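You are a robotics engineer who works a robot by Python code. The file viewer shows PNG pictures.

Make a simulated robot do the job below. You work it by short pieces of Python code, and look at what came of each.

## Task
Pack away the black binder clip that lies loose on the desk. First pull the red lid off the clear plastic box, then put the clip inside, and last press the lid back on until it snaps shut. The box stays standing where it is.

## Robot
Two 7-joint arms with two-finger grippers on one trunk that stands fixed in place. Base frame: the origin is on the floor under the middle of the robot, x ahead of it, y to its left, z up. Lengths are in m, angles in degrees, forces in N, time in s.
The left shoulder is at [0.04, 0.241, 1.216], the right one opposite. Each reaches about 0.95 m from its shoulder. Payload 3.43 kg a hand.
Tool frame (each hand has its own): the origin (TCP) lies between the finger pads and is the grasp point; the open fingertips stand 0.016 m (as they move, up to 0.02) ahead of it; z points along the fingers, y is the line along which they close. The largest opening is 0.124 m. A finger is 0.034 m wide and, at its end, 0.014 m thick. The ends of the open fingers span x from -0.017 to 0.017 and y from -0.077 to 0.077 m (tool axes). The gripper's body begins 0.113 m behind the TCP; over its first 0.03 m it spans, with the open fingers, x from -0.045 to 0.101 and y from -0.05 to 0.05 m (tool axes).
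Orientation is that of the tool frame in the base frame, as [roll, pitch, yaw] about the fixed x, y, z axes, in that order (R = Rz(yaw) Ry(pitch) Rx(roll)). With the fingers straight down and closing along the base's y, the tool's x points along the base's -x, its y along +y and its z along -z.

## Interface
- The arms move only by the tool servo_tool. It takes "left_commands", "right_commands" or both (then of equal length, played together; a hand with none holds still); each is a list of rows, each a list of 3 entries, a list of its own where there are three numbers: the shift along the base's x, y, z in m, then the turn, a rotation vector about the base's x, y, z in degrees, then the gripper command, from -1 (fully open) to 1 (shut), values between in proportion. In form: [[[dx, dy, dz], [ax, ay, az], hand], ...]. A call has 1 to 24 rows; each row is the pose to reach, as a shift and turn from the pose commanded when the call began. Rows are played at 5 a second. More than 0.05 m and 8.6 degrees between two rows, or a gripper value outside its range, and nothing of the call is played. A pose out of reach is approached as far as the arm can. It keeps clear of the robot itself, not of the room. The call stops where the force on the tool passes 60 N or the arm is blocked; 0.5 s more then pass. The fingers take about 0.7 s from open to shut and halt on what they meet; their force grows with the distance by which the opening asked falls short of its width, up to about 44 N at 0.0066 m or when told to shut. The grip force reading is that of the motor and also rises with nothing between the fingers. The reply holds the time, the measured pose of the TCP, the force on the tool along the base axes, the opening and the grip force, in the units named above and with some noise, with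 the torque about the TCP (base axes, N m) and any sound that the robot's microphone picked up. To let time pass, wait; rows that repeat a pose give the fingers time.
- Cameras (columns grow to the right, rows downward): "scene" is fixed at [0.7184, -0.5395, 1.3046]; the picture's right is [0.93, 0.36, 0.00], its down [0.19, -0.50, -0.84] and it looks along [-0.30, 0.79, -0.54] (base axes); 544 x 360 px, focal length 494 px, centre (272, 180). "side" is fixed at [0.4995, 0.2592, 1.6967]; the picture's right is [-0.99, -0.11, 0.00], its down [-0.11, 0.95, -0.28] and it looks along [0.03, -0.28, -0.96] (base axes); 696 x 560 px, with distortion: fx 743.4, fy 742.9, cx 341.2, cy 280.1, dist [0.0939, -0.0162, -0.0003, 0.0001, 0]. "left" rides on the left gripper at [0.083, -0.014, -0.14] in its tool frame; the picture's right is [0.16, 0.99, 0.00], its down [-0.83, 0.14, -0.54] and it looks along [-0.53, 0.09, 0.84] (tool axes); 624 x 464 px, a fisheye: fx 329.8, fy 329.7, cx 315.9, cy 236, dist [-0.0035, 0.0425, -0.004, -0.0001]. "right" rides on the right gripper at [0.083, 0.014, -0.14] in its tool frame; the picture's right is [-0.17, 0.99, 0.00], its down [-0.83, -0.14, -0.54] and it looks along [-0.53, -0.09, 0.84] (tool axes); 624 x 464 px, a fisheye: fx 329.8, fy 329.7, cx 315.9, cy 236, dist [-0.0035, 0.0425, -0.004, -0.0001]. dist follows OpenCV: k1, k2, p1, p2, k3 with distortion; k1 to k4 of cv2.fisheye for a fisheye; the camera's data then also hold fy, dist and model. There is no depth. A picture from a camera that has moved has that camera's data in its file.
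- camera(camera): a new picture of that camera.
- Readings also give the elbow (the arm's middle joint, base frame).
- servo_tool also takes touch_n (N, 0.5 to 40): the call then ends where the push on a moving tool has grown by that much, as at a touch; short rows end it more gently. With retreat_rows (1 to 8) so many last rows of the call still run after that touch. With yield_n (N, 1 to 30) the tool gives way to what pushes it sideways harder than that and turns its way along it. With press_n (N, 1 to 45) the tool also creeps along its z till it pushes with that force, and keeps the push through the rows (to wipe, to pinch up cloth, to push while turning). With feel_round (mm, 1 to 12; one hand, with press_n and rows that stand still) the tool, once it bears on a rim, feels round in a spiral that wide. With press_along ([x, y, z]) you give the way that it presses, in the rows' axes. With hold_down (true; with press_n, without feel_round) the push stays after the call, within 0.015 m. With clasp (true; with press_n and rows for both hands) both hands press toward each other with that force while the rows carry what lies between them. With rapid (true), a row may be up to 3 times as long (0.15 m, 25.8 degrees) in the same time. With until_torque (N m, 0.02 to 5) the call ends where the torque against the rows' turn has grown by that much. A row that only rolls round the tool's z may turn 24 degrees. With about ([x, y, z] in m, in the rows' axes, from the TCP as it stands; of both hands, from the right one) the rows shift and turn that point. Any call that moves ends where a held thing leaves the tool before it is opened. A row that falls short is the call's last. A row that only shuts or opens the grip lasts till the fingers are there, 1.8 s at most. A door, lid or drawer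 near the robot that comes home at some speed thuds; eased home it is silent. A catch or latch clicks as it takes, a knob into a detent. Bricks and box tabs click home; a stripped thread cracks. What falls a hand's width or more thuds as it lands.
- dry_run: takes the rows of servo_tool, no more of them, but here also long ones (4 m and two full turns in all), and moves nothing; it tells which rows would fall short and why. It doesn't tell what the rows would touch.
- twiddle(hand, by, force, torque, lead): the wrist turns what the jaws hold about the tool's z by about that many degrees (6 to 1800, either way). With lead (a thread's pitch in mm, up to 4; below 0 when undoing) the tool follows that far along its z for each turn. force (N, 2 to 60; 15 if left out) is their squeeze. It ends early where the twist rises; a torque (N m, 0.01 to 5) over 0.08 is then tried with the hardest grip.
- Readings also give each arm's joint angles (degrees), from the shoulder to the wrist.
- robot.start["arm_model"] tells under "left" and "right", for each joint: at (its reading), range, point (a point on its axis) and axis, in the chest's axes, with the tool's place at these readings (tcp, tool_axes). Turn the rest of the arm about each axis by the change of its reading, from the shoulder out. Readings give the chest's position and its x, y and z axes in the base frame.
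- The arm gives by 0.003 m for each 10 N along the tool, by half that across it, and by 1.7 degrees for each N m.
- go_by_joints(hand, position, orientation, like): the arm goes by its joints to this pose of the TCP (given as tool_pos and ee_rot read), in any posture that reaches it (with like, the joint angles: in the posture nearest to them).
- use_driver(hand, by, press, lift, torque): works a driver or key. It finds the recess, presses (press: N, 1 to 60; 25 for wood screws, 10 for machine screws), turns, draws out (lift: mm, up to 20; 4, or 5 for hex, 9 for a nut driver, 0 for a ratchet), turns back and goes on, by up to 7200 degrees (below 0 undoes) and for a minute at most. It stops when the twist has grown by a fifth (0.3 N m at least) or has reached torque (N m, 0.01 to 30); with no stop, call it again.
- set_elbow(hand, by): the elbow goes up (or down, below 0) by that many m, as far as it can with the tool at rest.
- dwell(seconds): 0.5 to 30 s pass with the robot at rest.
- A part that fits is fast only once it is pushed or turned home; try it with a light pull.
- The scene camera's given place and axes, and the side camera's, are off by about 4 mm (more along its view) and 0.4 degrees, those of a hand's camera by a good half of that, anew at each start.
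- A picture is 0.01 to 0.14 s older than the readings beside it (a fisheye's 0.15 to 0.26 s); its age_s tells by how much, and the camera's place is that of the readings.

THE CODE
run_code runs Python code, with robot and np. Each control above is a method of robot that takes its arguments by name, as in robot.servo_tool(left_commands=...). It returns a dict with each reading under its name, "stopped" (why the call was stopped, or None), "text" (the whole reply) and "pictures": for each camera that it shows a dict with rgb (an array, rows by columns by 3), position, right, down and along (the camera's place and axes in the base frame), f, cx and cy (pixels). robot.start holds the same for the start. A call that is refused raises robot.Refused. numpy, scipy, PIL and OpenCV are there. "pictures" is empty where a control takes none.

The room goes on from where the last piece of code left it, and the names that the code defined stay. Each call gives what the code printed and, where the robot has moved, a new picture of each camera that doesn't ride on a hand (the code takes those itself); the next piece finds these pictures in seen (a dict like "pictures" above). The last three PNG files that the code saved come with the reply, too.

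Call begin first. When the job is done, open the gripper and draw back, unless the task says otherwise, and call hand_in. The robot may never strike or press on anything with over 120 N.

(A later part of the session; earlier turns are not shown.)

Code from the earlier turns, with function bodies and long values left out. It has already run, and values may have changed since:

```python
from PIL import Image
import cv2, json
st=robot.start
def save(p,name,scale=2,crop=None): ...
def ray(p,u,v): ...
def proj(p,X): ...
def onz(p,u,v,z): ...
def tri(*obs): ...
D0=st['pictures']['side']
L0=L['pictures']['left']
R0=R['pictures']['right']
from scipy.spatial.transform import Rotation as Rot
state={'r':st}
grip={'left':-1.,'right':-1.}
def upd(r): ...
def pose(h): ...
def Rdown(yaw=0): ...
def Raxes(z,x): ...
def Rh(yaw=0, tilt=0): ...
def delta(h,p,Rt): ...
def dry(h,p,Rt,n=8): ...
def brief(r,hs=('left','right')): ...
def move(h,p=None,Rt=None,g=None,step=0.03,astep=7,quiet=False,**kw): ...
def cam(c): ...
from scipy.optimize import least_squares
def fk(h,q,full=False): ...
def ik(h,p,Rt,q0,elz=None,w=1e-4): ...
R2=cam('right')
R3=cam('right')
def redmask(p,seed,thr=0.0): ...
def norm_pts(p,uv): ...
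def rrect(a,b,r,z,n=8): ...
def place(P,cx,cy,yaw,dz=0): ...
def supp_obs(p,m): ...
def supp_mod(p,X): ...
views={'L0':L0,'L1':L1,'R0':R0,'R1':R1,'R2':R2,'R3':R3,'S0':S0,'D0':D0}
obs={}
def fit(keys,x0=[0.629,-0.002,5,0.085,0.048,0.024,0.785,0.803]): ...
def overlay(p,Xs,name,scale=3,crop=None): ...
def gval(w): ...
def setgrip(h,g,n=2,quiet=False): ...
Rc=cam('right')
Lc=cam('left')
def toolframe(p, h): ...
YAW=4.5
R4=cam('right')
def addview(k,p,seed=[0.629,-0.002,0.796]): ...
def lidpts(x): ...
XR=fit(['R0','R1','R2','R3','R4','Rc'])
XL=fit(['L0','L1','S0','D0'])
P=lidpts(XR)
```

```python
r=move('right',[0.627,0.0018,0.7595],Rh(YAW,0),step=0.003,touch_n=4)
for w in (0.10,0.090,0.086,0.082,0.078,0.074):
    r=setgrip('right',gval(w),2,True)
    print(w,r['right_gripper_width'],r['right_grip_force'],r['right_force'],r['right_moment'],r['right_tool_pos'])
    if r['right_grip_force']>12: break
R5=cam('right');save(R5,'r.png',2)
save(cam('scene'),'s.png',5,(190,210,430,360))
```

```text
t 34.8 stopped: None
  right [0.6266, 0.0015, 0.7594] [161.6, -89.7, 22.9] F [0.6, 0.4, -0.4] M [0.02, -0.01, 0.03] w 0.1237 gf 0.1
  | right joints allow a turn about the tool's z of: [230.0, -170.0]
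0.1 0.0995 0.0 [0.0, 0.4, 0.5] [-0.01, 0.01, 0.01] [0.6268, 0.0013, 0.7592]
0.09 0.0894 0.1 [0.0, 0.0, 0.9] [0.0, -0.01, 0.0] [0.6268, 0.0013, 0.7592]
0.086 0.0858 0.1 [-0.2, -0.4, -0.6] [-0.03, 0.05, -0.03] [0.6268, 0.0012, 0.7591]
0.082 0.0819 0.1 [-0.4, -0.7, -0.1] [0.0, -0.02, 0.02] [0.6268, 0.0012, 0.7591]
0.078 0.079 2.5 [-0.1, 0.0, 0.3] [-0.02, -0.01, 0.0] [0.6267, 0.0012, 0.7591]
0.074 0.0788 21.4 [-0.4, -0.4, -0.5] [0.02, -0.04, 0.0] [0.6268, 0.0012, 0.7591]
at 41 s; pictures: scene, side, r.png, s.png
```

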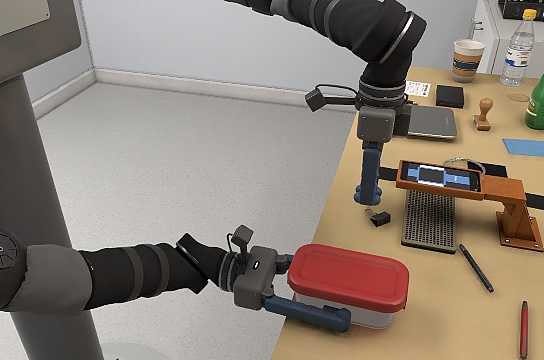

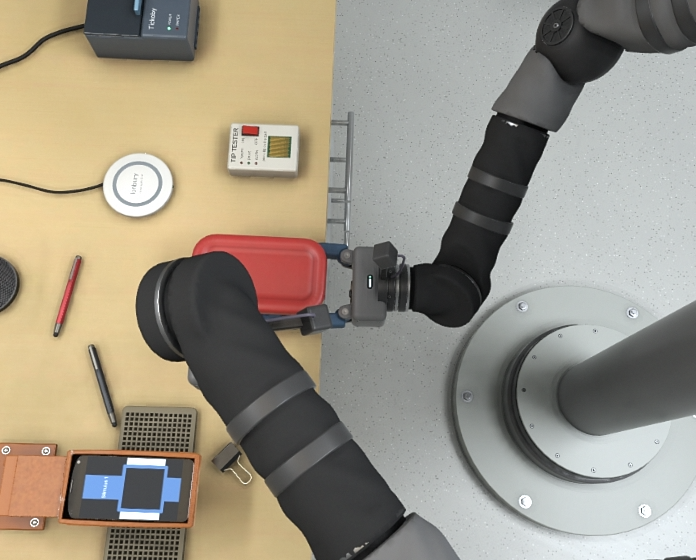

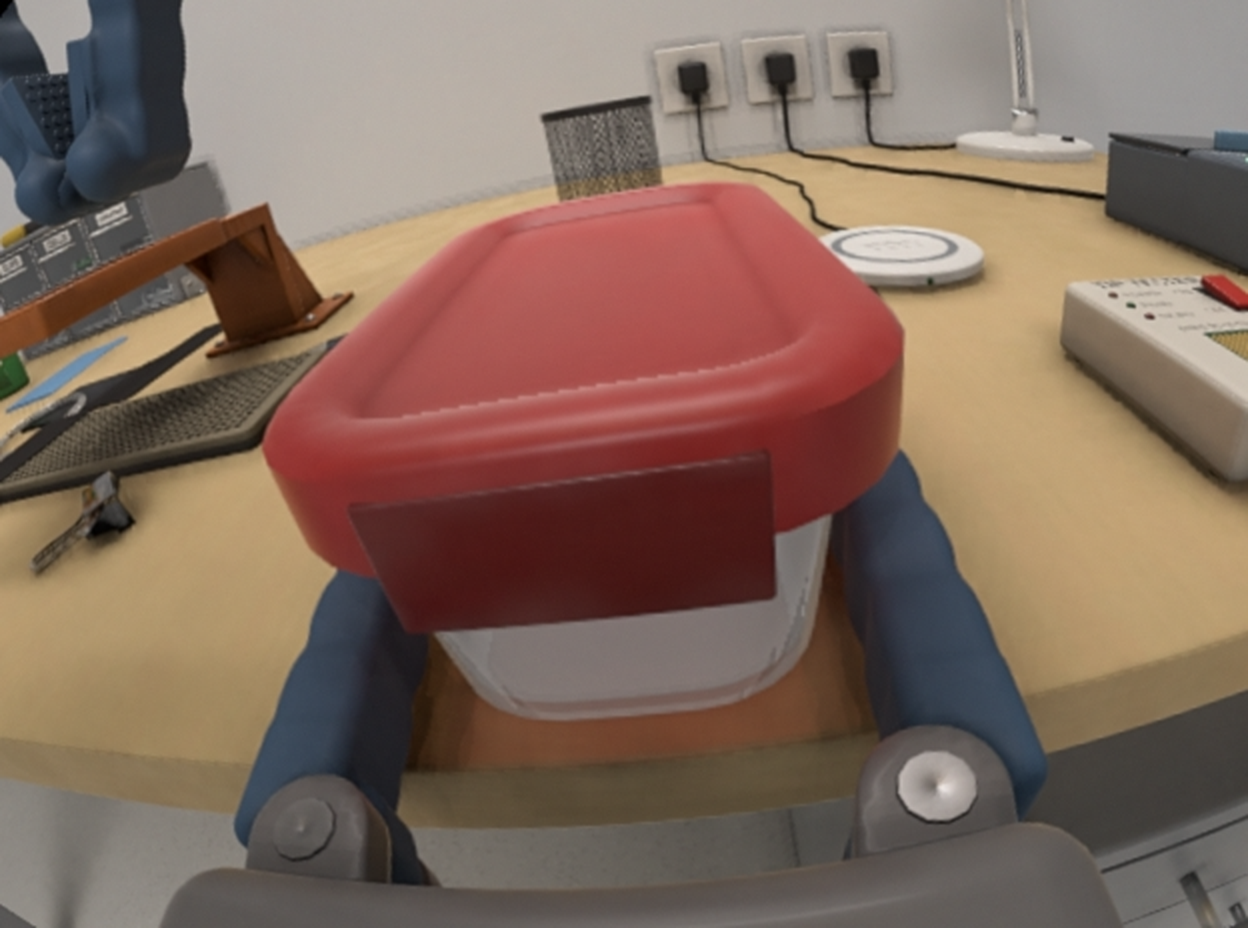

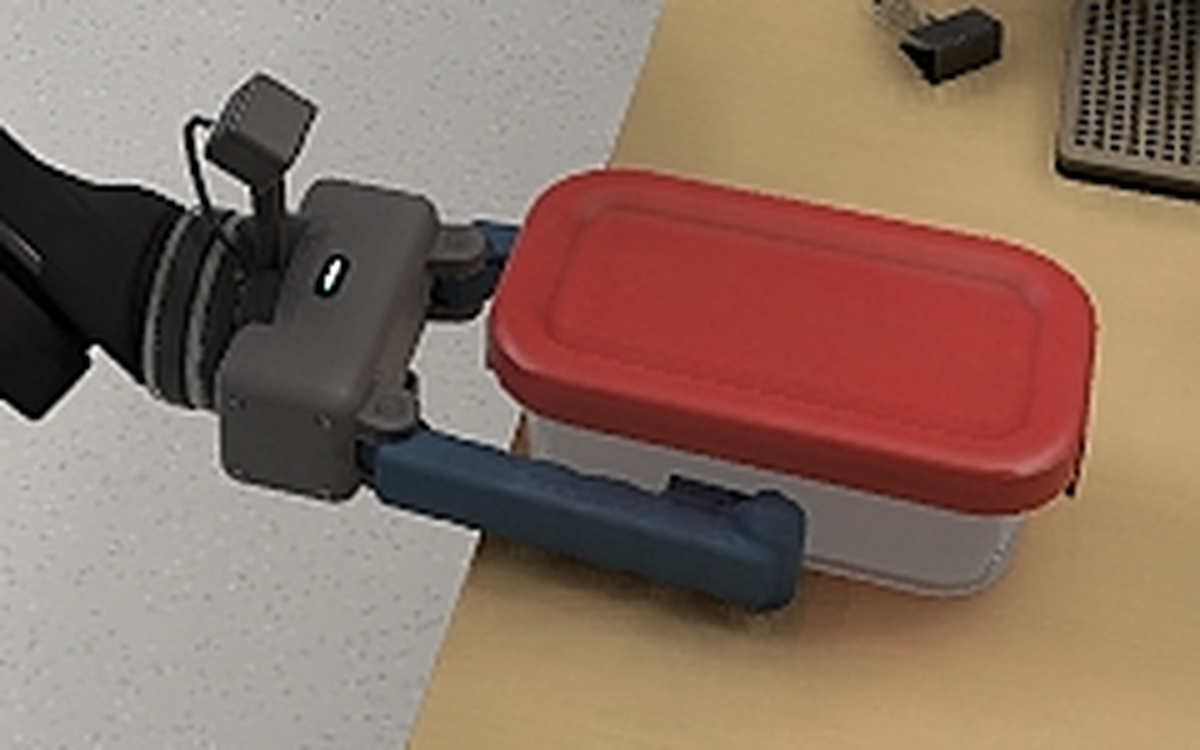

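```python
r=setgrip('right',gval(0.066),3)
move('left',[0.63,0.06,0.88],Rdown(YAW),g=-1,quiet=True)
move('left',[0.632,0.0,0.87],Rdown(YAW),quiet=True)
move('left',[0.632,0.0,0.87],Rdown(YAW))
L2=cam('left');save(L2,'l.png',2)
move('left',[0.632,0.0,0.835],Rdown(YAW),step=0.01)
L3=cam('left');save(L3,'l2.png',2)
addview('L2',L2);addview('L3',L3)
def fit2(keys,x0,free):
    x0=np.array(x0,float)
    def f(y):
        x=x0.copy();x[free]=y;X=lidpts(x);e=[]
        for k in keys:
            s,z=supp_mod(views[k],X);e+=list((s-obs[k])*z)
        return e
    s=least_squares(f,x0[free],x_scale=np.array([1,1,500,1,1,1,1,1])[free],loss='soft_l1',f_scale=0.001);x=x0.copy();x[free]=s.x;print(keys,x,np.std(s.fun));return x
fit2(['L2'],XL,[0,1,2]);fit2(['L2'],XL,[0,1,2,6,7]);XL2=fit2(['L2'],XL,[0,1,2,3,4,5])
```

```text
t 42.0 stopped: None
  right [0.6268, 0.0011, 0.7591] [167.0, -89.8, 17.6] F [0.3, 0.2, 0.3] M [0.03, -0.03, 0.0] w 0.0788 gf 40.5
  | right joints allow a turn about the tool's z of: [230.0, -170.0]
t 45.2 stopped: None
  left [0.6314, 0.0018, 0.8704] [180.0, 0.0, -175.4] F [-0.3, 0.6, -0.5] M [0.02, -0.02, 0.0] w 0.1237 gf 0.0
  | left joints allow a turn about the tool's z of: [260.0, -80.0]
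t 46.6 stopped: None
  left [0.6315, -0.0028, 0.8353] [179.9, 0.0, -175.4] F [-0.2, -0.4, -0.7] M [-0.01, 0.03, -0.04] w 0.1237 gf 0.2
  | left joints allow a turn about the tool's z of: [260.0, -90.0]
['L2'] [0.6302 0.0039 3.6286 0.084  0.0489 0.0265 0.7894 0.8089] 0.0007640908899951795
['L2'] [0.6301 0.0037 3.7347 0.084  0.0489 0.0265 0.7911 0.8126] 0.00040750993341396924
['L2'] [0.6316 0.0041 3.7264 0.0855 0.0497 0.0264 0.7894 0.8089] 0.0003906577998213759
at 47 s; pictures: scene, side, l.png, l2.png
```

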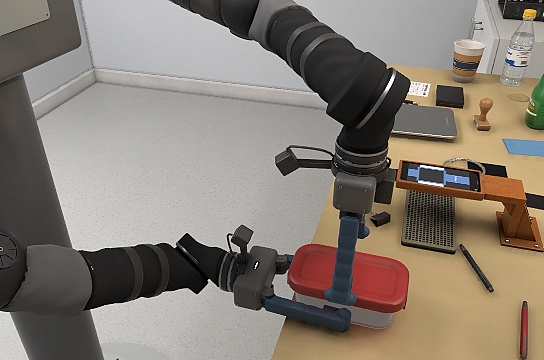

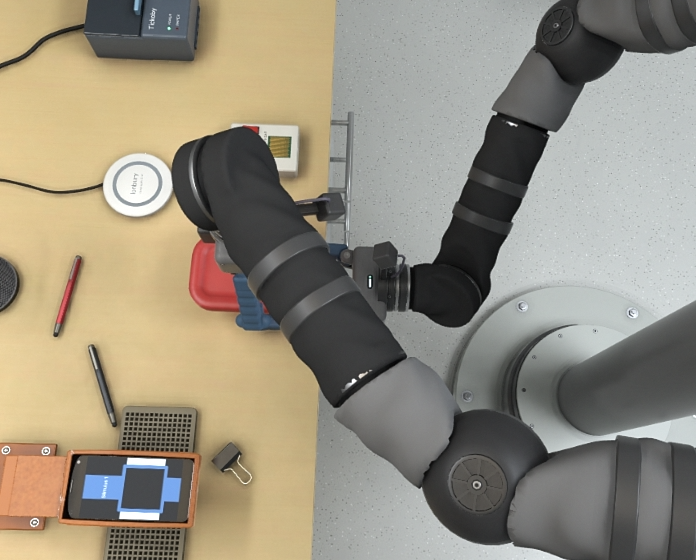

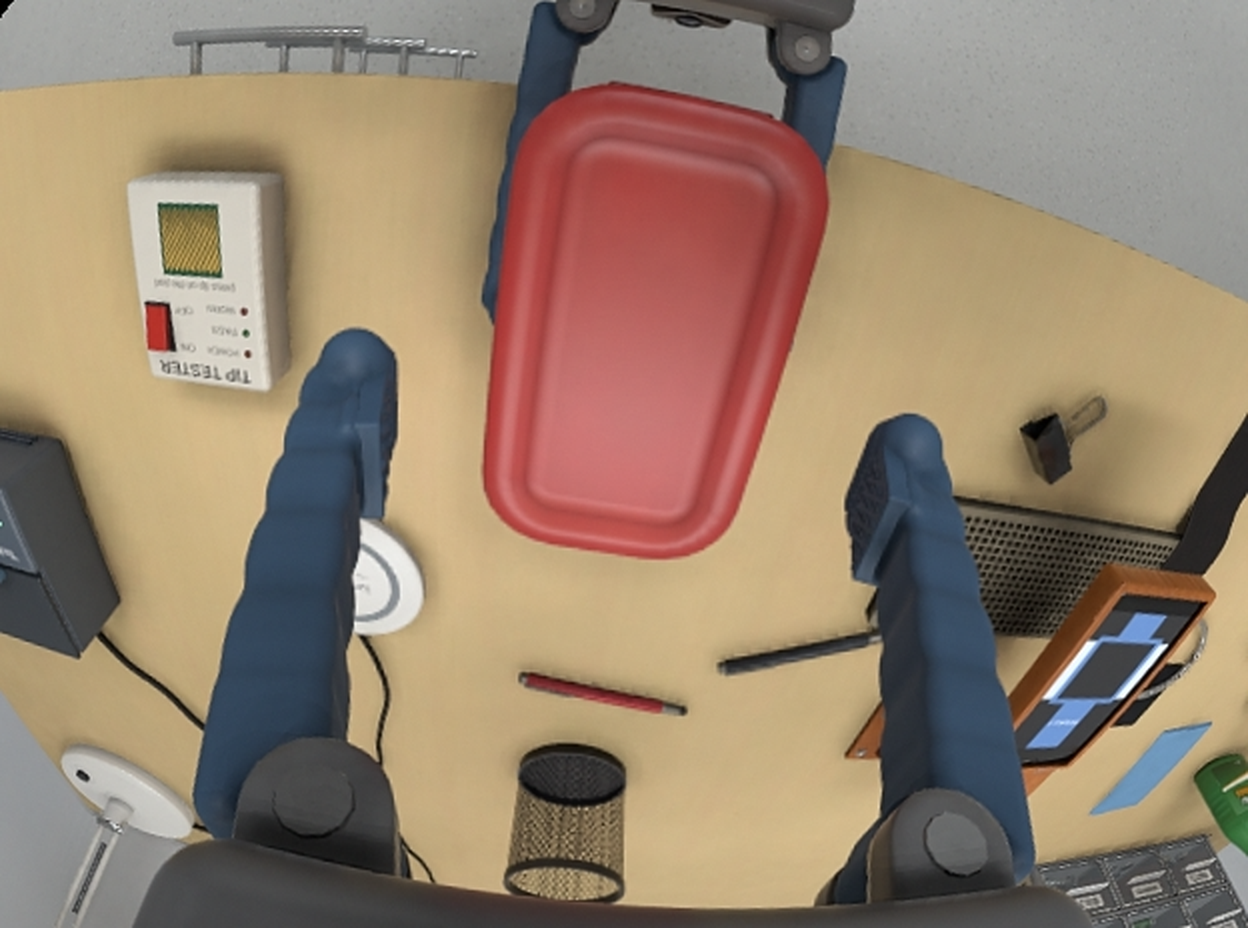

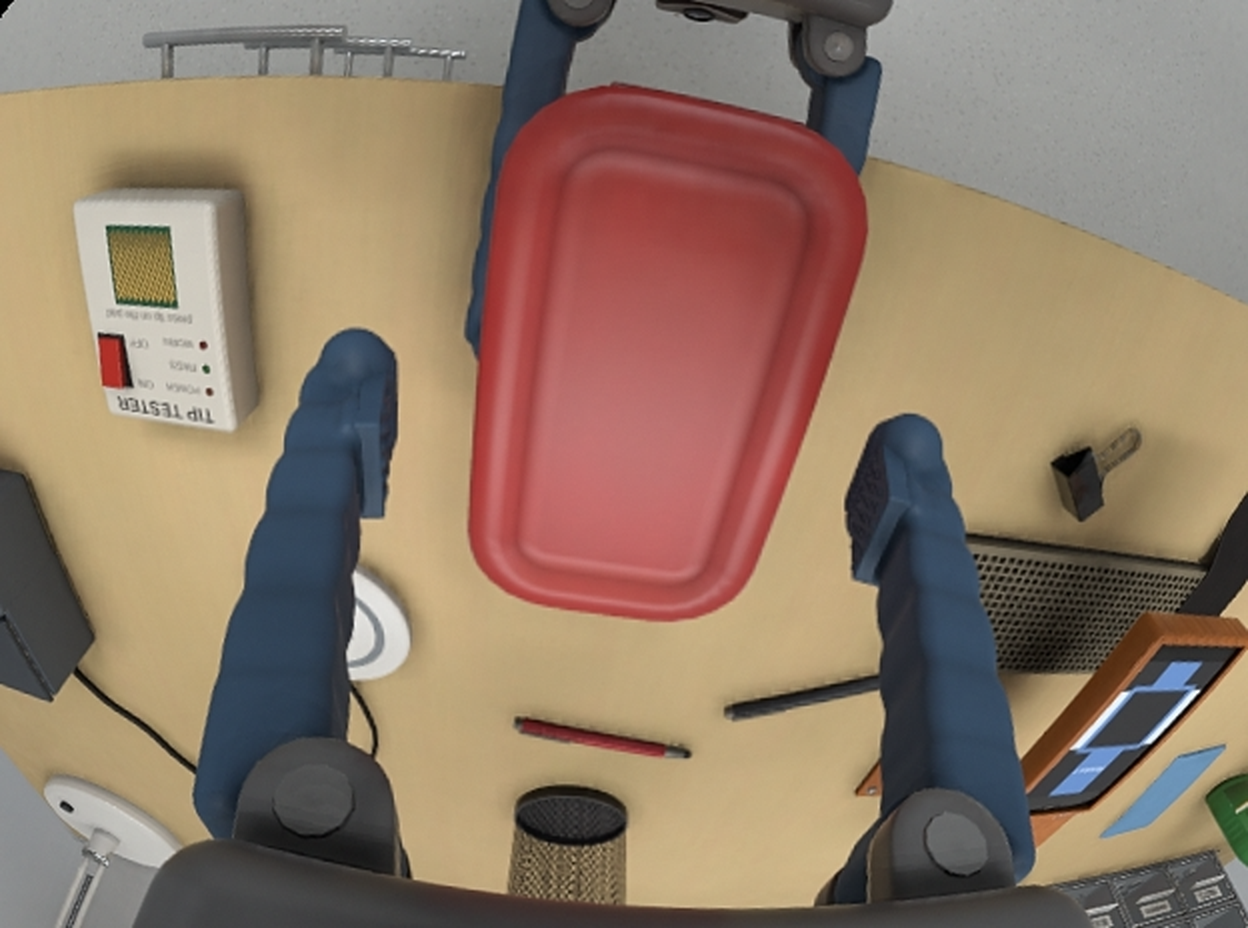

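```python
def wait(s=0.6,hs=('left','right')):
    r=upd(robot.dwell(seconds=s)); 
    if hs: brief(r,hs)
    return r
wait(1.0)
L3=cam('left');addview('L3',L3)
fit2(['L3'],XL2,[0,1,2]);fit2(['L3'],XL2,[0,1,2,6,7]);XL3=fit2(['L3'],XL2,[0,1,2,3,4,5])
def rel(h,dp=(0,0,0),rv=(0,0,0),n=1,hold=2,g=None,quiet=False,**kw):
    if g is not None: grip[h]=g
    dp=np.array(dp,float);rv=np.array(rv,float)
    rows=[[[float(a) for a in dp*min(1,(i+1)/n)],[float(a) for a in rv*min(1,(i+1)/n)],grip[h]] for i in range(n+hold)]
    r=upd(robot.servo_tool(**{h+'_commands':rows},**kw))
    if not quiet or r['stopped']: brief(r,(h,))
    return r
rel('left',(0,0.003,0),hold=3);wait(0.6,('left',))
L4=cam('left');addview('L4',L4);fit2(['L4'],XL2,[0,1,2,3,4,5]);
```

```text
t 47.6 stopped: None
  left [0.6315, -0.0027, 0.8354] [180.0, 0.0, -175.4] F [0.5, 0.7, 0.2] M [0.0, 0.03, 0.0] w 0.1237 gf 0.1
  right [0.6267, 0.0012, 0.7591] [166.3, -89.9, 18.3] F [0.9, 0.1, 0.4] M [0.05, -0.03, 0.02] w 0.0788 gf 41.0
['L3'] [0.632  0.0022 3.8143 0.0855 0.0497 0.0264 0.7894 0.8089] 0.000380919205225417
['L3'] [0.6321 0.0022 3.8006 0.0855 0.0497 0.0264 0.7917 0.8086] 0.00037639970015019083
['L3'] [0.632  0.0022 3.8044 0.0855 0.0495 0.0263 0.7894 0.8089] 0.00037968787138383317
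t 48.4 stopped: None
  left [0.6328, 0.0001, 0.8359] [180.0, 0.0, -175.4] F [-0.4, -0.7, 0.0] M [-0.02, 0.02, -0.02] w 0.1237 gf 0.1
  | left joints allow a turn about the tool's z of: [260.0, -90.0]
t 49.0 stopped: None
  left [0.6328, 0.0002, 0.8358] [180.0, 0.0, -175.4] F [-0.4, -0.1, 0.3] M [0.01, -0.01, -0.05] w 0.1237 gf 0.0
['L4'] [0.6324 0.0021 3.7413 0.0852 0.0494 0.0264 0.7894 0.8089] 0.000323976877809782
at 49 s; pictures: scene, side
```

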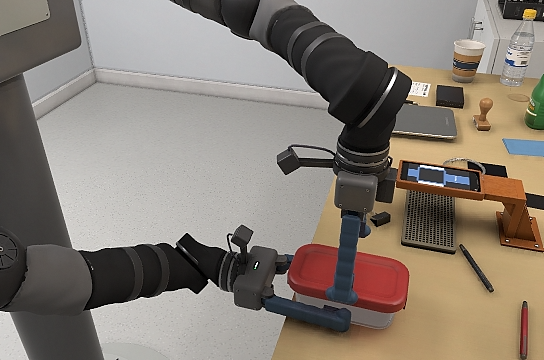

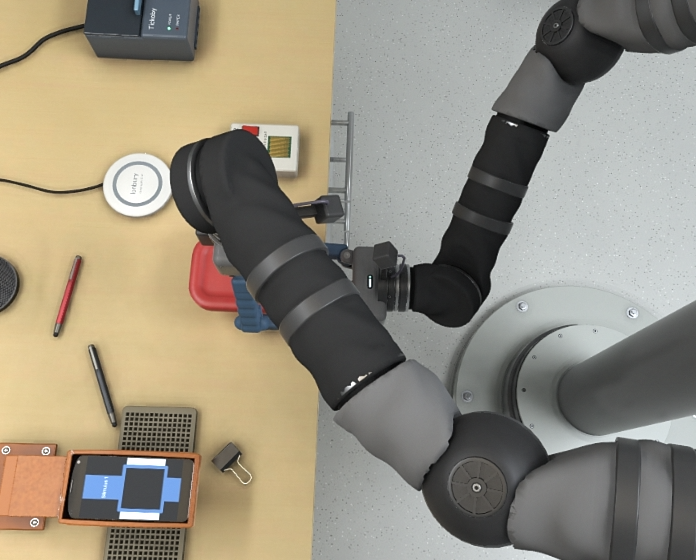

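```python
def goto(h,p,Rt,step=0.02,tol=0.0006,it=3,**kw):
    for k in range(it+1):
        dp,rv=delta(h,p,Rt)
        if k and np.linalg.norm(dp)<tol and np.linalg.norm(rv)<0.25: break
        n=max(1,int(np.ceil(max(np.linalg.norm(dp)/step,np.linalg.norm(rv)/7))))
        if n>21: 
            r=move(h,p,Rt,step=step,quiet=True,**kw)
        else: r=rel(h,dp*(1 if k==0 else 0.8),rv*(1 if k==0 else 0.8),n=n,hold=3,quiet=True,**kw)
        if r['stopped']: break
    brief(state['r'],(h,));return state['r']
YL=4.1
goto('left',[0.632,0.002,0.83],Rdown(YL))
r=goto('left',[0.632,0.002,0.7995],Rdown(YL),step=0.004,touch_n=3)
if not r['stopped']:
  for w in (0.108,0.104,0.100,0.096,0.092):
    r=setgrip('left',gval(w),2,True)
    print(w,r['left_gripper_width'],r['left_grip_force'],r['left_force'],r['left_moment'],r['left_tool_pos'],r['right_force'])
    if r['left_grip_force']>10: break
L5=cam('left');save(L5,'l.png',1.5)
R6=cam('right');save(R6,'r.png',1.5)
save(cam('scene'),'s.png',5,(190,210,430,360))
```

```text
t 52.6 stopped: None
  left [0.6307, 0.0032, 0.8302] [-179.6, 0.2, -175.9] F [-0.5, 0.6, -0.2] M [0.0, 0.0, -0.01] w 0.1237 gf 0.1
  | left joints allow a turn about the tool's z of: [250.0, -90.0]
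t 58.0 stopped: None
  left [0.6331, 0.0016, 0.7991] [-180.0, -0.2, -176.0] F [0.0, 0.4, -0.1] M [-0.01, -0.02, -0.01] w 0.1237 gf 0.1
  | left joints allow a turn about the tool's z of: [250.0, -90.0]
0.108 0.1077 0.0 [0.2, -0.2, -0.4] [0.0, -0.04, 0.0] [0.6332, 0.0016, 0.7991] [0.0, -0.5, 1.2]
0.104 0.1039 0.0 [1.0, 0.5, -0.4] [-0.03, 0.0, 0.02] [0.6332, 0.0016, 0.7991] [0.4, -1.1, 0.5]
0.1 0.1012 4.1 [0.7, 0.9, -0.1] [0.0, 0.01, 0.01] [0.6332, 0.0017, 0.7991] [0.5, -0.2, 0.7]
0.096 0.1012 23.0 [0.4, -0.9, 0.6] [-0.03, 0.02, -0.04] [0.6332, 0.0017, 0.7989] [-0.6, 0.3, 0.6]
at 62 s; pictures: scene, side, l.png, r.png, s.png
```

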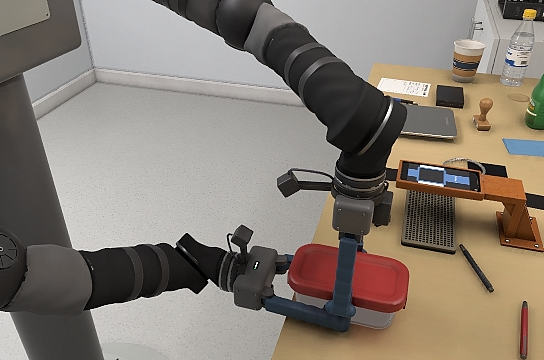

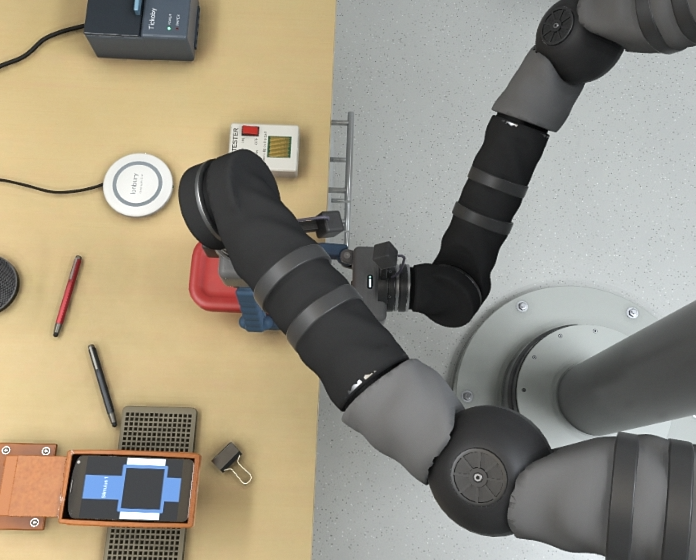

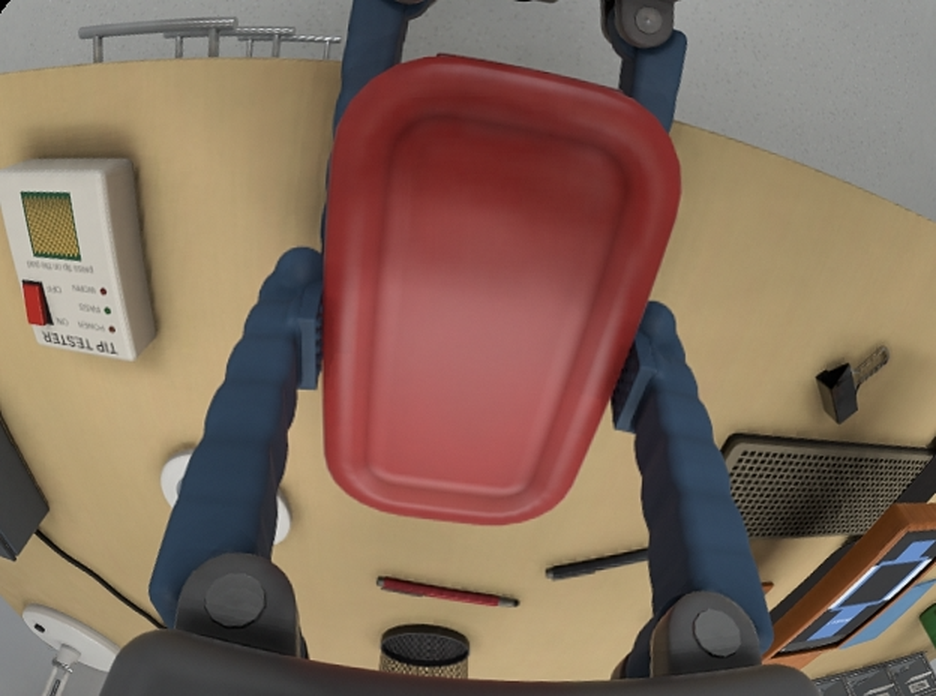

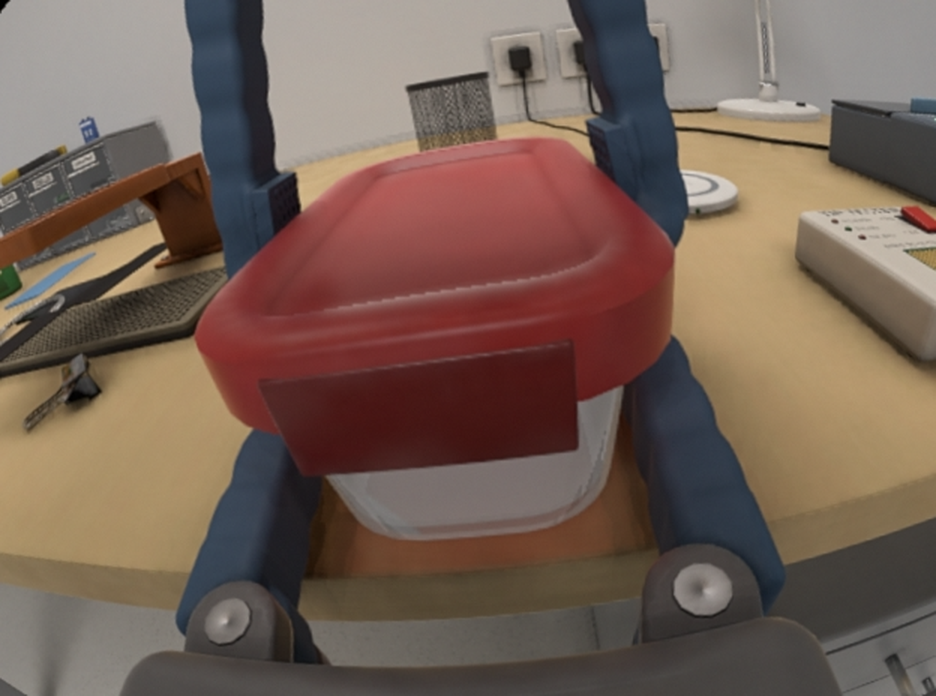

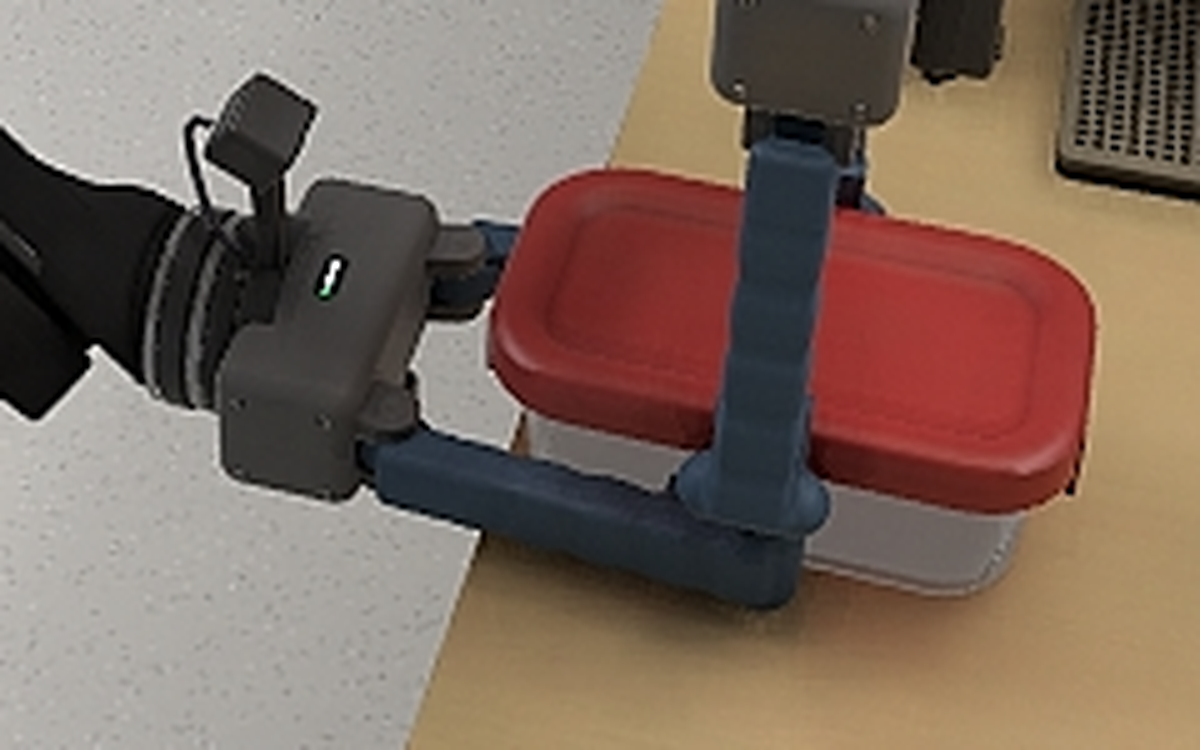

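```python
r=setgrip('left',gval(0.088),3,True);r=wait(0.6)
SEAT=pose('left');RHOLD=pose('right');Lseat=cam('left');Rseat=cam('right')
def two(dl,dr,n=1,hold=2,**kw):
    mk=lambda d,g:[[[float(a*min(1,(i+1)/n)) for a in d],[0,0,0],g] for i in range(n+hold)]
    return upd(robot.servo_tool(left_commands=mk(dl,grip['left']),right_commands=mk(dr,grip['right']),**kw))
def line(r):
    print(r['clock'],'L',r['left_tool_pos'],r['left_force'],r['left_moment'],r['left_gripper_width'],'| R',r['right_tool_pos'],r['right_force'],r['right_gripper_width'],r['stopped'],[l for l in r['text'].split('\n') if not l.startswith(('left','right','chest','clock'))])
rdown=0;fmax=0
for k in range(8):
    r=two((0,0,0.0015),(0,0,-0.0008));rdown+=0.0008;line(r)
    f=-r['left_force'][2];fmax=max(f,fmax)
    if r['stopped'] or f>32 or (fmax>5 and f<fmax*0.4): break
save(cam('right'),'r.png',1.5)
save(cam('scene'),'s.png',5,(190,210,430,360))
```

```text
t 63.3 stopped: None
  left [0.6332, 0.0017, 0.7989] [-180.0, -0.1, -176.0] F [0.0, -0.2, -0.3] M [0.01, -0.02, -0.01] w 0.1012 gf 42.5
  right [0.6267, 0.0012, 0.7591] [164.2, -89.8, 20.3] F [-0.9, 0.5, 0.4] M [-0.04, -0.06, 0.03] w 0.0785 gf 40.1
64.0 L [0.6308, 0.002, 0.8005] [-0.9, -0.8, 0.4] [0.05, -0.01, -0.02] 0.1012 | R [0.6274, 0.0025, 0.7592] [-2.2, -0.5, 2.1] 0.0785 None []
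64.7 L [0.6337, 0.004, 0.8027] [0.1, -0.4, -0.1] [0.0, 0.0, 0.0] 0.1012 | R [0.6275, 0.0026, 0.7592] [-1.9, 0.3, 4.9] 0.0785 None []
65.4 L [0.6331, 0.0029, 0.8049] [0.5, -0.8, 0.5] [0.03, 0.02, -0.02] 0.1012 | R [0.6275, 0.0026, 0.7592] [-0.6, -1.1, 4.6] 0.0785 None []
66.1 L [0.6323, 0.0027, 0.8049] [0.9, -0.6, -1.4] [-0.01, 0.05, 0.0] 0.1012 | R [0.6276, 0.0027, 0.7592] [-1.6, -1.8, 7.1] 0.0785 None []
67.1 L [0.6326, 0.0025, 0.806] [0.1, -0.3, -0.5] [-0.01, -0.01, -0.05] 0.1012 | R [0.6277, 0.0028, 0.7592] [-1.6, -0.2, 9.2] 0.0785 None []
67.7 L [0.6321, 0.0024, 0.809] [1.2, -1.1, -1.9] [0.04, 0.06, 0.01] 0.1012 | R [0.6277, 0.0029, 0.7592] [-1.8, -0.6, 9.4] 0.0785 None []
68.4 L [0.6327, 0.0031, 0.8114] [0.3, -0.7, -0.5] [-0.03, 0.02, 0.01] 0.1012 | R [0.6277, 0.0029, 0.7591] [-0.9, -1.4, 10.7] 0.0785 None []
69.3 L [0.6326, 0.0041, 0.8125] [0.2, 0.3, 0.4] [0.01, -0.01, 0.02] 0.1012 | R [0.6278, 0.003, 0.7591] [-1.1, -2.2, 13.0] 0.0785 None []
at 69 s; pictures: scene, side, r.png, s.png
```

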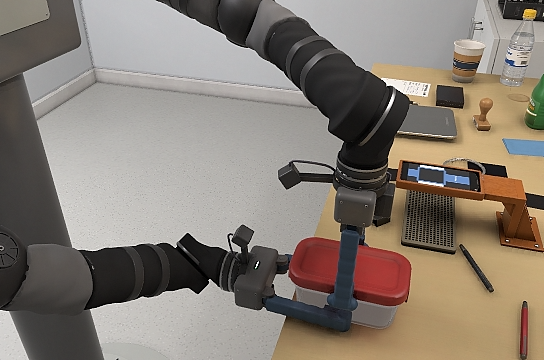

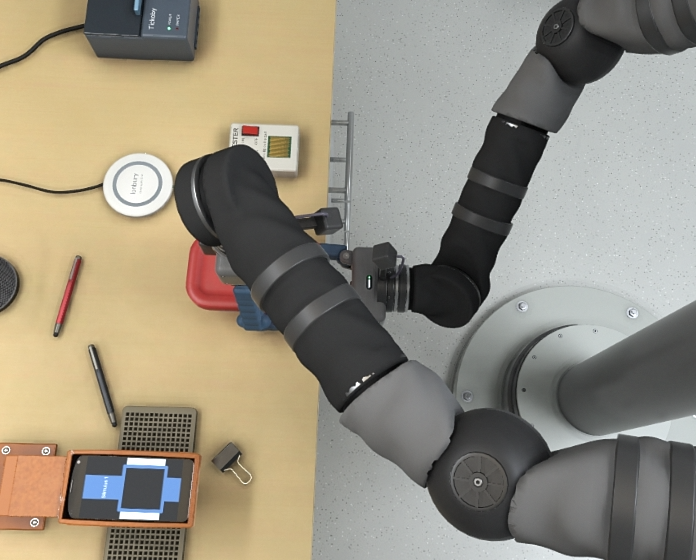

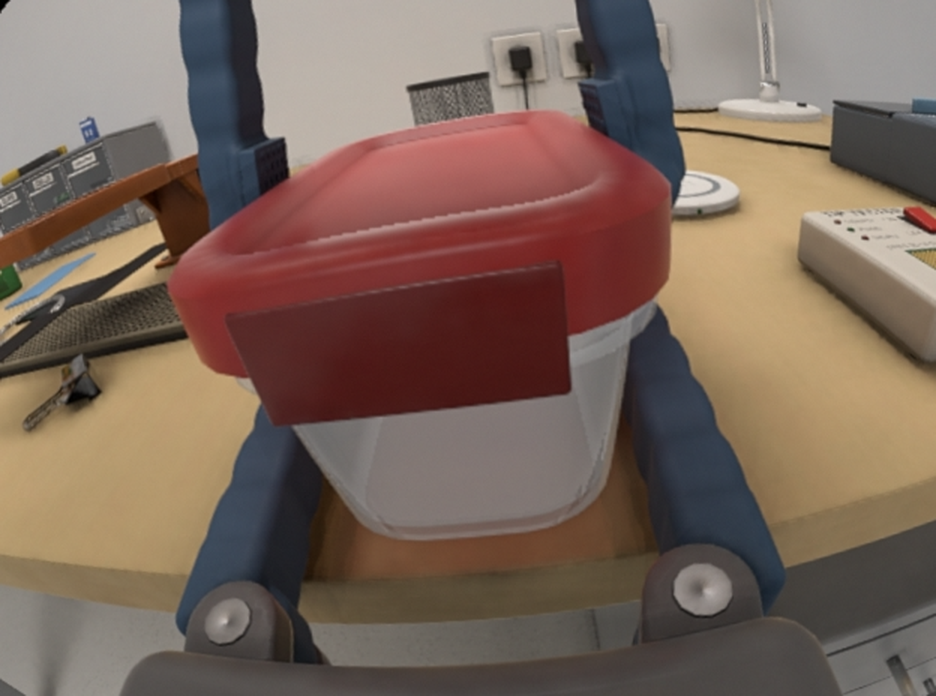

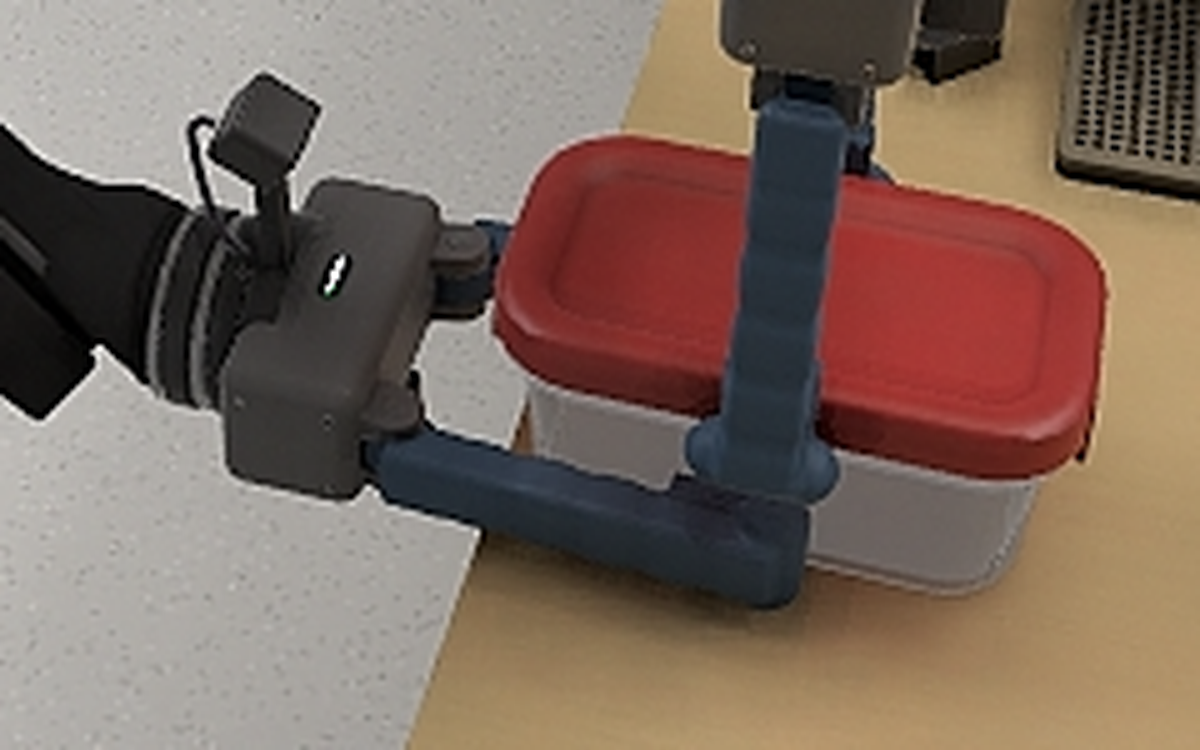

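```python
print(state['r']['text'])
r=rel('left',(0,0,0.035),n=9,touch_n=8)
r=rel('right',(0,0,0.0045),n=2)
r=rel('left',(0,0,0.03),n=3)
wait(0.6)
Lup=cam('left');Rup=cam('right')
save(Lup,'l.png',1.5);save(Rup,'r.png',2)
save(cam('scene'),'s.png',5,(190,170,430,360))
```

```text
clock: 69.3
left_tool_pos: [0.6326, 0.0041, 0.8125]
left_ee_rot: [-180.0, -0.1, -176.0]
left_force: [0.2, 0.3, 0.4]
left_mean force: [-0.47, 0.21, -0.67]
left_moment: [0.01, -0.01, 0.02]
left_gripper_width: 0.1012
left_grip_force: 41.8
left_joint angles: [69.8, 2.3, -78.2, 50.4, 99.9, -103.1, 83.2]
left_elbow: [0.3834, 0.2246, 1.095]
right_tool_pos: [0.6278, 0.003, 0.7591]
right_ee_rot: [158.4, -89.8, 26.4]
right_force: [-1.1, -2.2, 13.0]
right_mean force: [-1.3, -1.72, 13.56]
right_moment: [-0.03, 0.27, 0.07]
right_gripper_width: 0.0785
right_grip_force: 40.3
right_joint angles: [42.6, 10.5, -99.8, 68.3, -27.8, -85.4, -33.8]
right_elbow: [0.2844, -0.2754, 0.9463]
left joints allow a turn about the tool's z of: [250.0, -90.0]
right joints allow a turn about the tool's z of: [220.0, -170.0]
chest position: [-0.0011, 0.0004, 1.2155]
chest axes: [[1.0, 0.0, 0.0005], [0.0, 1.0, 0.0001], [-0.0005, -0.0001, 1.0]]
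t 71.6 stopped: None
  left [0.6314, 0.0008, 0.8465] [-180.0, -0.1, -176.0] F [-0.5, 0.5, 0.2] M [-0.01, -0.05, -0.01] w 0.1012 gf 42.7
  | left joints allow a turn about the tool's z of: [260.0, -90.0]
t 72.5 stopped: None
  right [0.6268, 0.0015, 0.7585] [163.4, -89.7, 21.2] F [0.8, 1.5, 2.8] M [-0.02, 0.03, -0.02] w 0.0785 gf 40.4
  | right joints allow a turn about the tool's z of: [220.0, -170.0]
t 73.6 stopped: None
  left [0.6316, 0.003, 0.8773] [-180.0, -0.2, -176.0] F [-0.6, 0.2, 0.1] M [0.0, -0.01, -0.02] w 0.1012 gf 41.7
  | left joints allow a turn about the tool's z of: [260.0, -80.0]
t 74.2 stopped: None
  left [0.6317, 0.0029, 0.8774] [-180.0, -0.1, -176.0] F [0.3, -1.0, 0.2] M [0.01, -0.06, 0.03] w 0.1012 gf 42.3
  right [0.6267, 0.0013, 0.7585] [162.5, -89.9, 22.1] F [0.0, 1.2, 5.0] M [-0.01, 0.05, -0.01] w 0.0785 gf 40.4
at 74 s; pictures: scene, side, l.png, r.png, s.png
```

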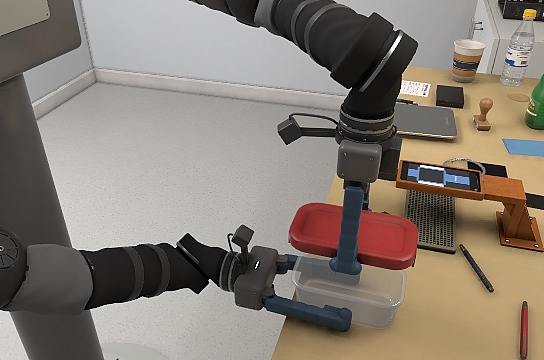

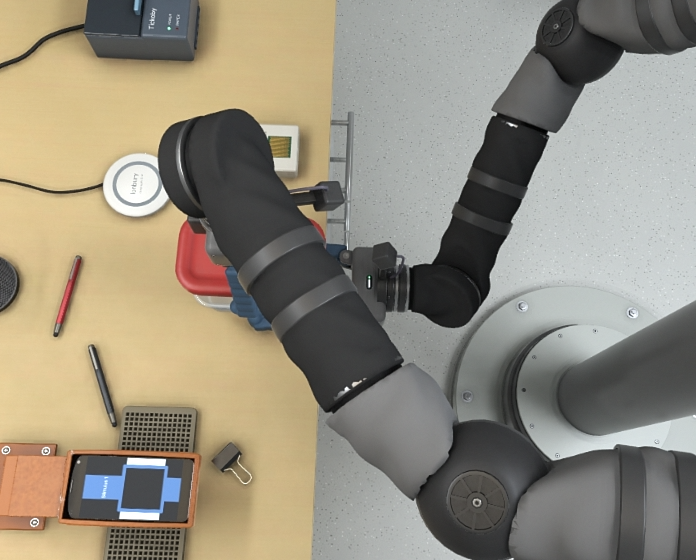

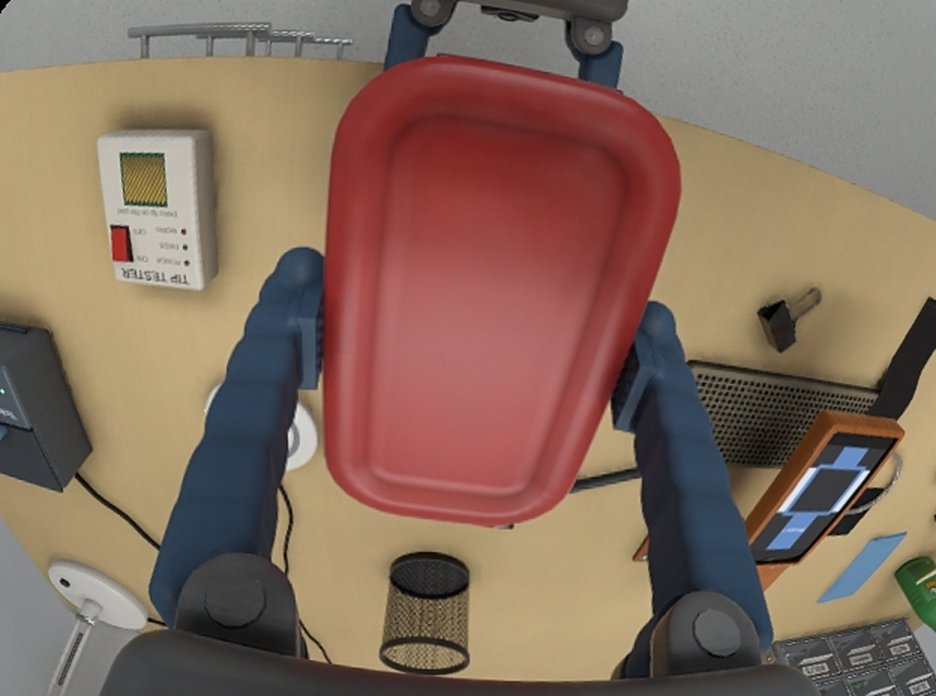

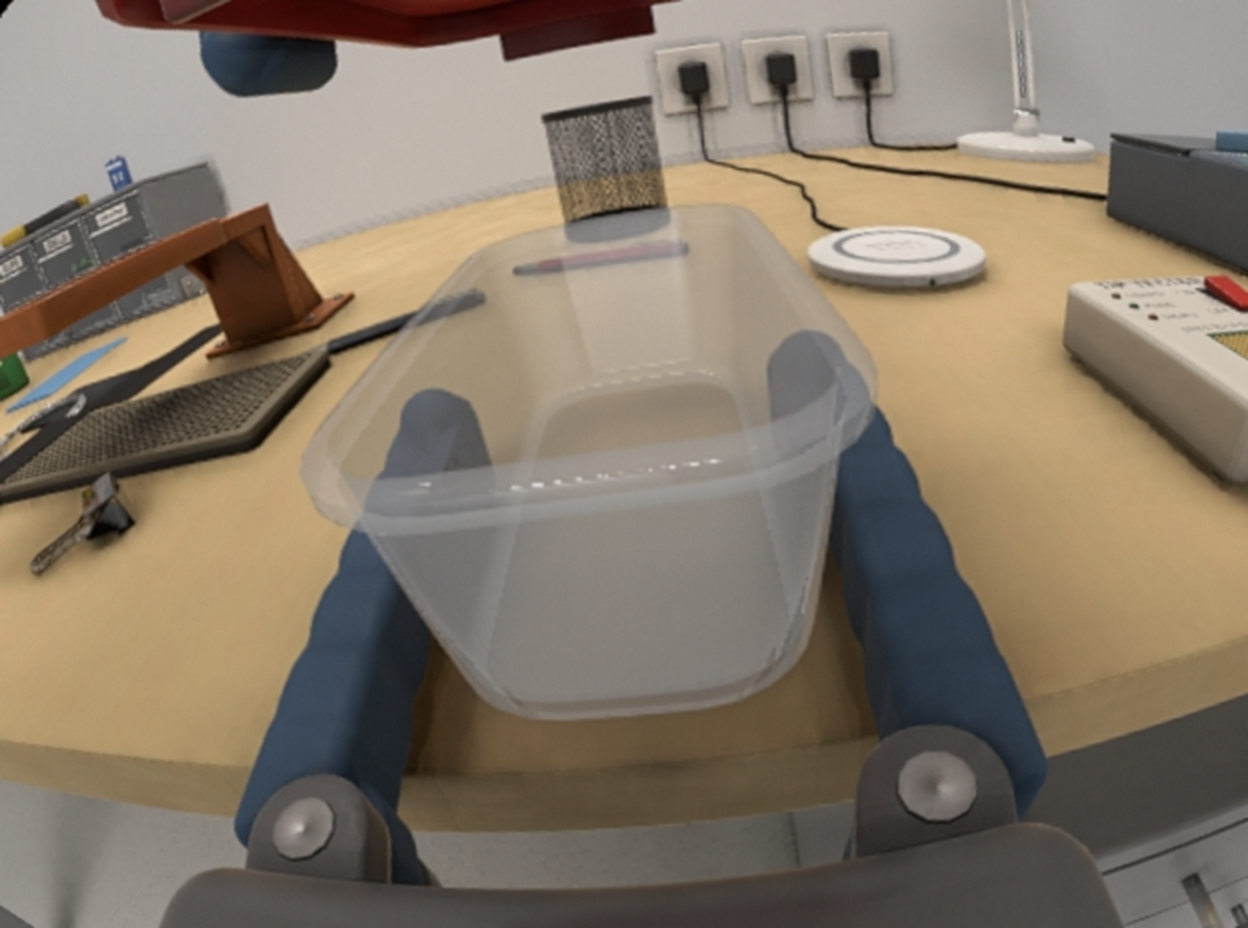

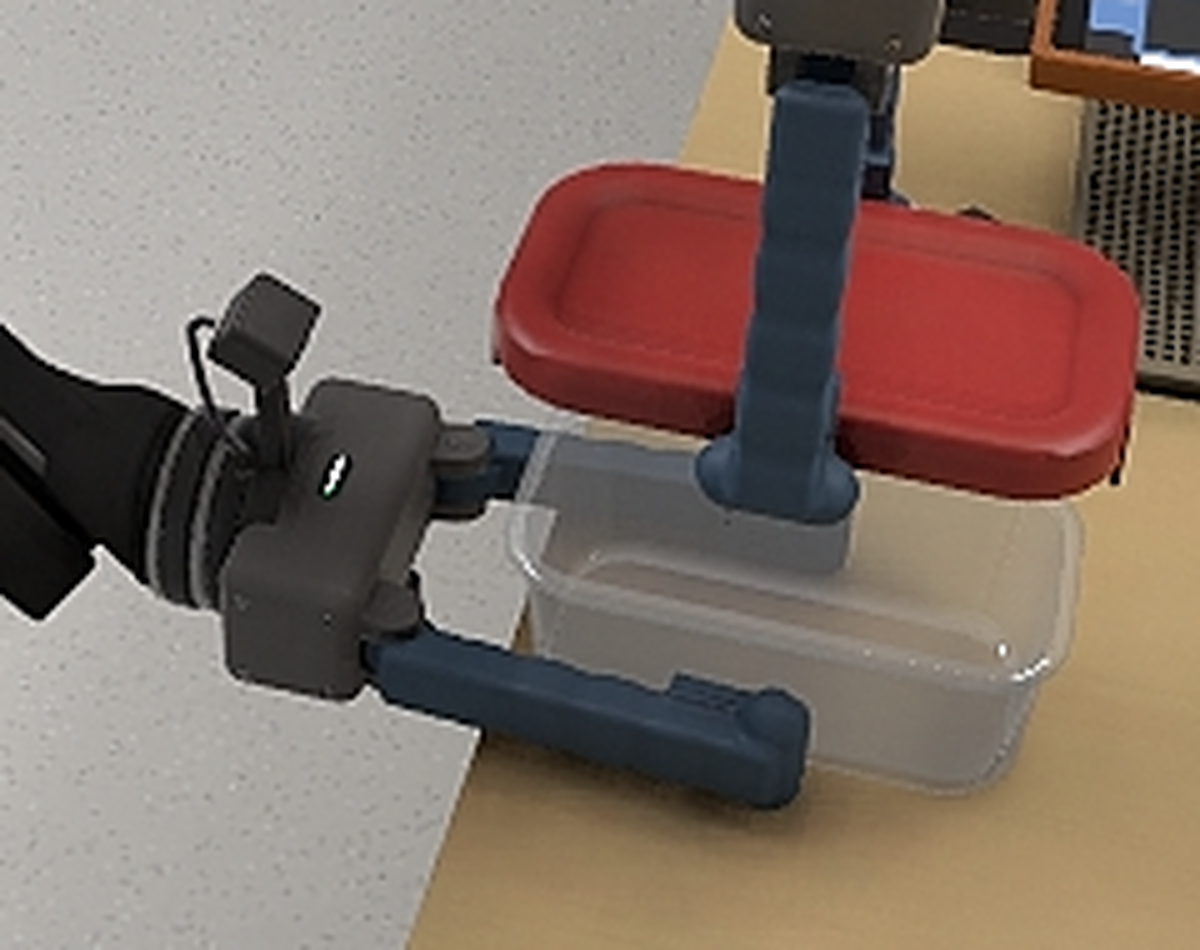

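```python
def ortho(p,x0,x1,y0,y1,z,res,name,grid=0.05):
    xs=np.arange(x1,x0,-res);ys=np.arange(y1,y0,-res)
    Xg,Yg=np.meshgrid(xs,ys,indexing='ij')
    uv=proj(p,np.stack([Xg.ravel(),Yg.ravel(),np.full(Xg.size,z)],1)).reshape(len(xs),len(ys),2).astype(np.float32)
    im=cv2.remap(np.asarray(p['rgb']).astype(np.uint8),uv[...,0]-0.5,uv[...,1]-0.5,cv2.INTER_CUBIC)
    for x in np.arange(np.ceil(x0/grid)*grid,x1,grid):
        i=int((x1-x)/res);cv2.line(im,(0,i),(im.shape[1],i),(0,160,255),1);cv2.putText(im,'%.2f'%x,(2,i-2),0,0.45,(255,0,0),1)
    for y in np.arange(np.ceil(y0/grid)*grid,y1,grid):
        j=int((y1-y)/res);cv2.line(im,(j,0),(j,im.shape[0]),(0,160,255),1);cv2.putText(im,'%.2f'%y,(j+2,12),0,0.45,(255,0,0),1)
    Image.fromarray(im).save(name)
ortho(L0,0.48,0.92,-0.1,0.62,0.738,0.0006,'a.png')
ortho(D0,0.48,0.92,-0.3,0.40,0.738,0.0006,'b.png')
ortho(Lc,0.57,0.71,0.16,0.30,0.745,0.00018,'c.png',0.02)
```

```text
at 74 s; pictures: a.png, b.png, c.png
```

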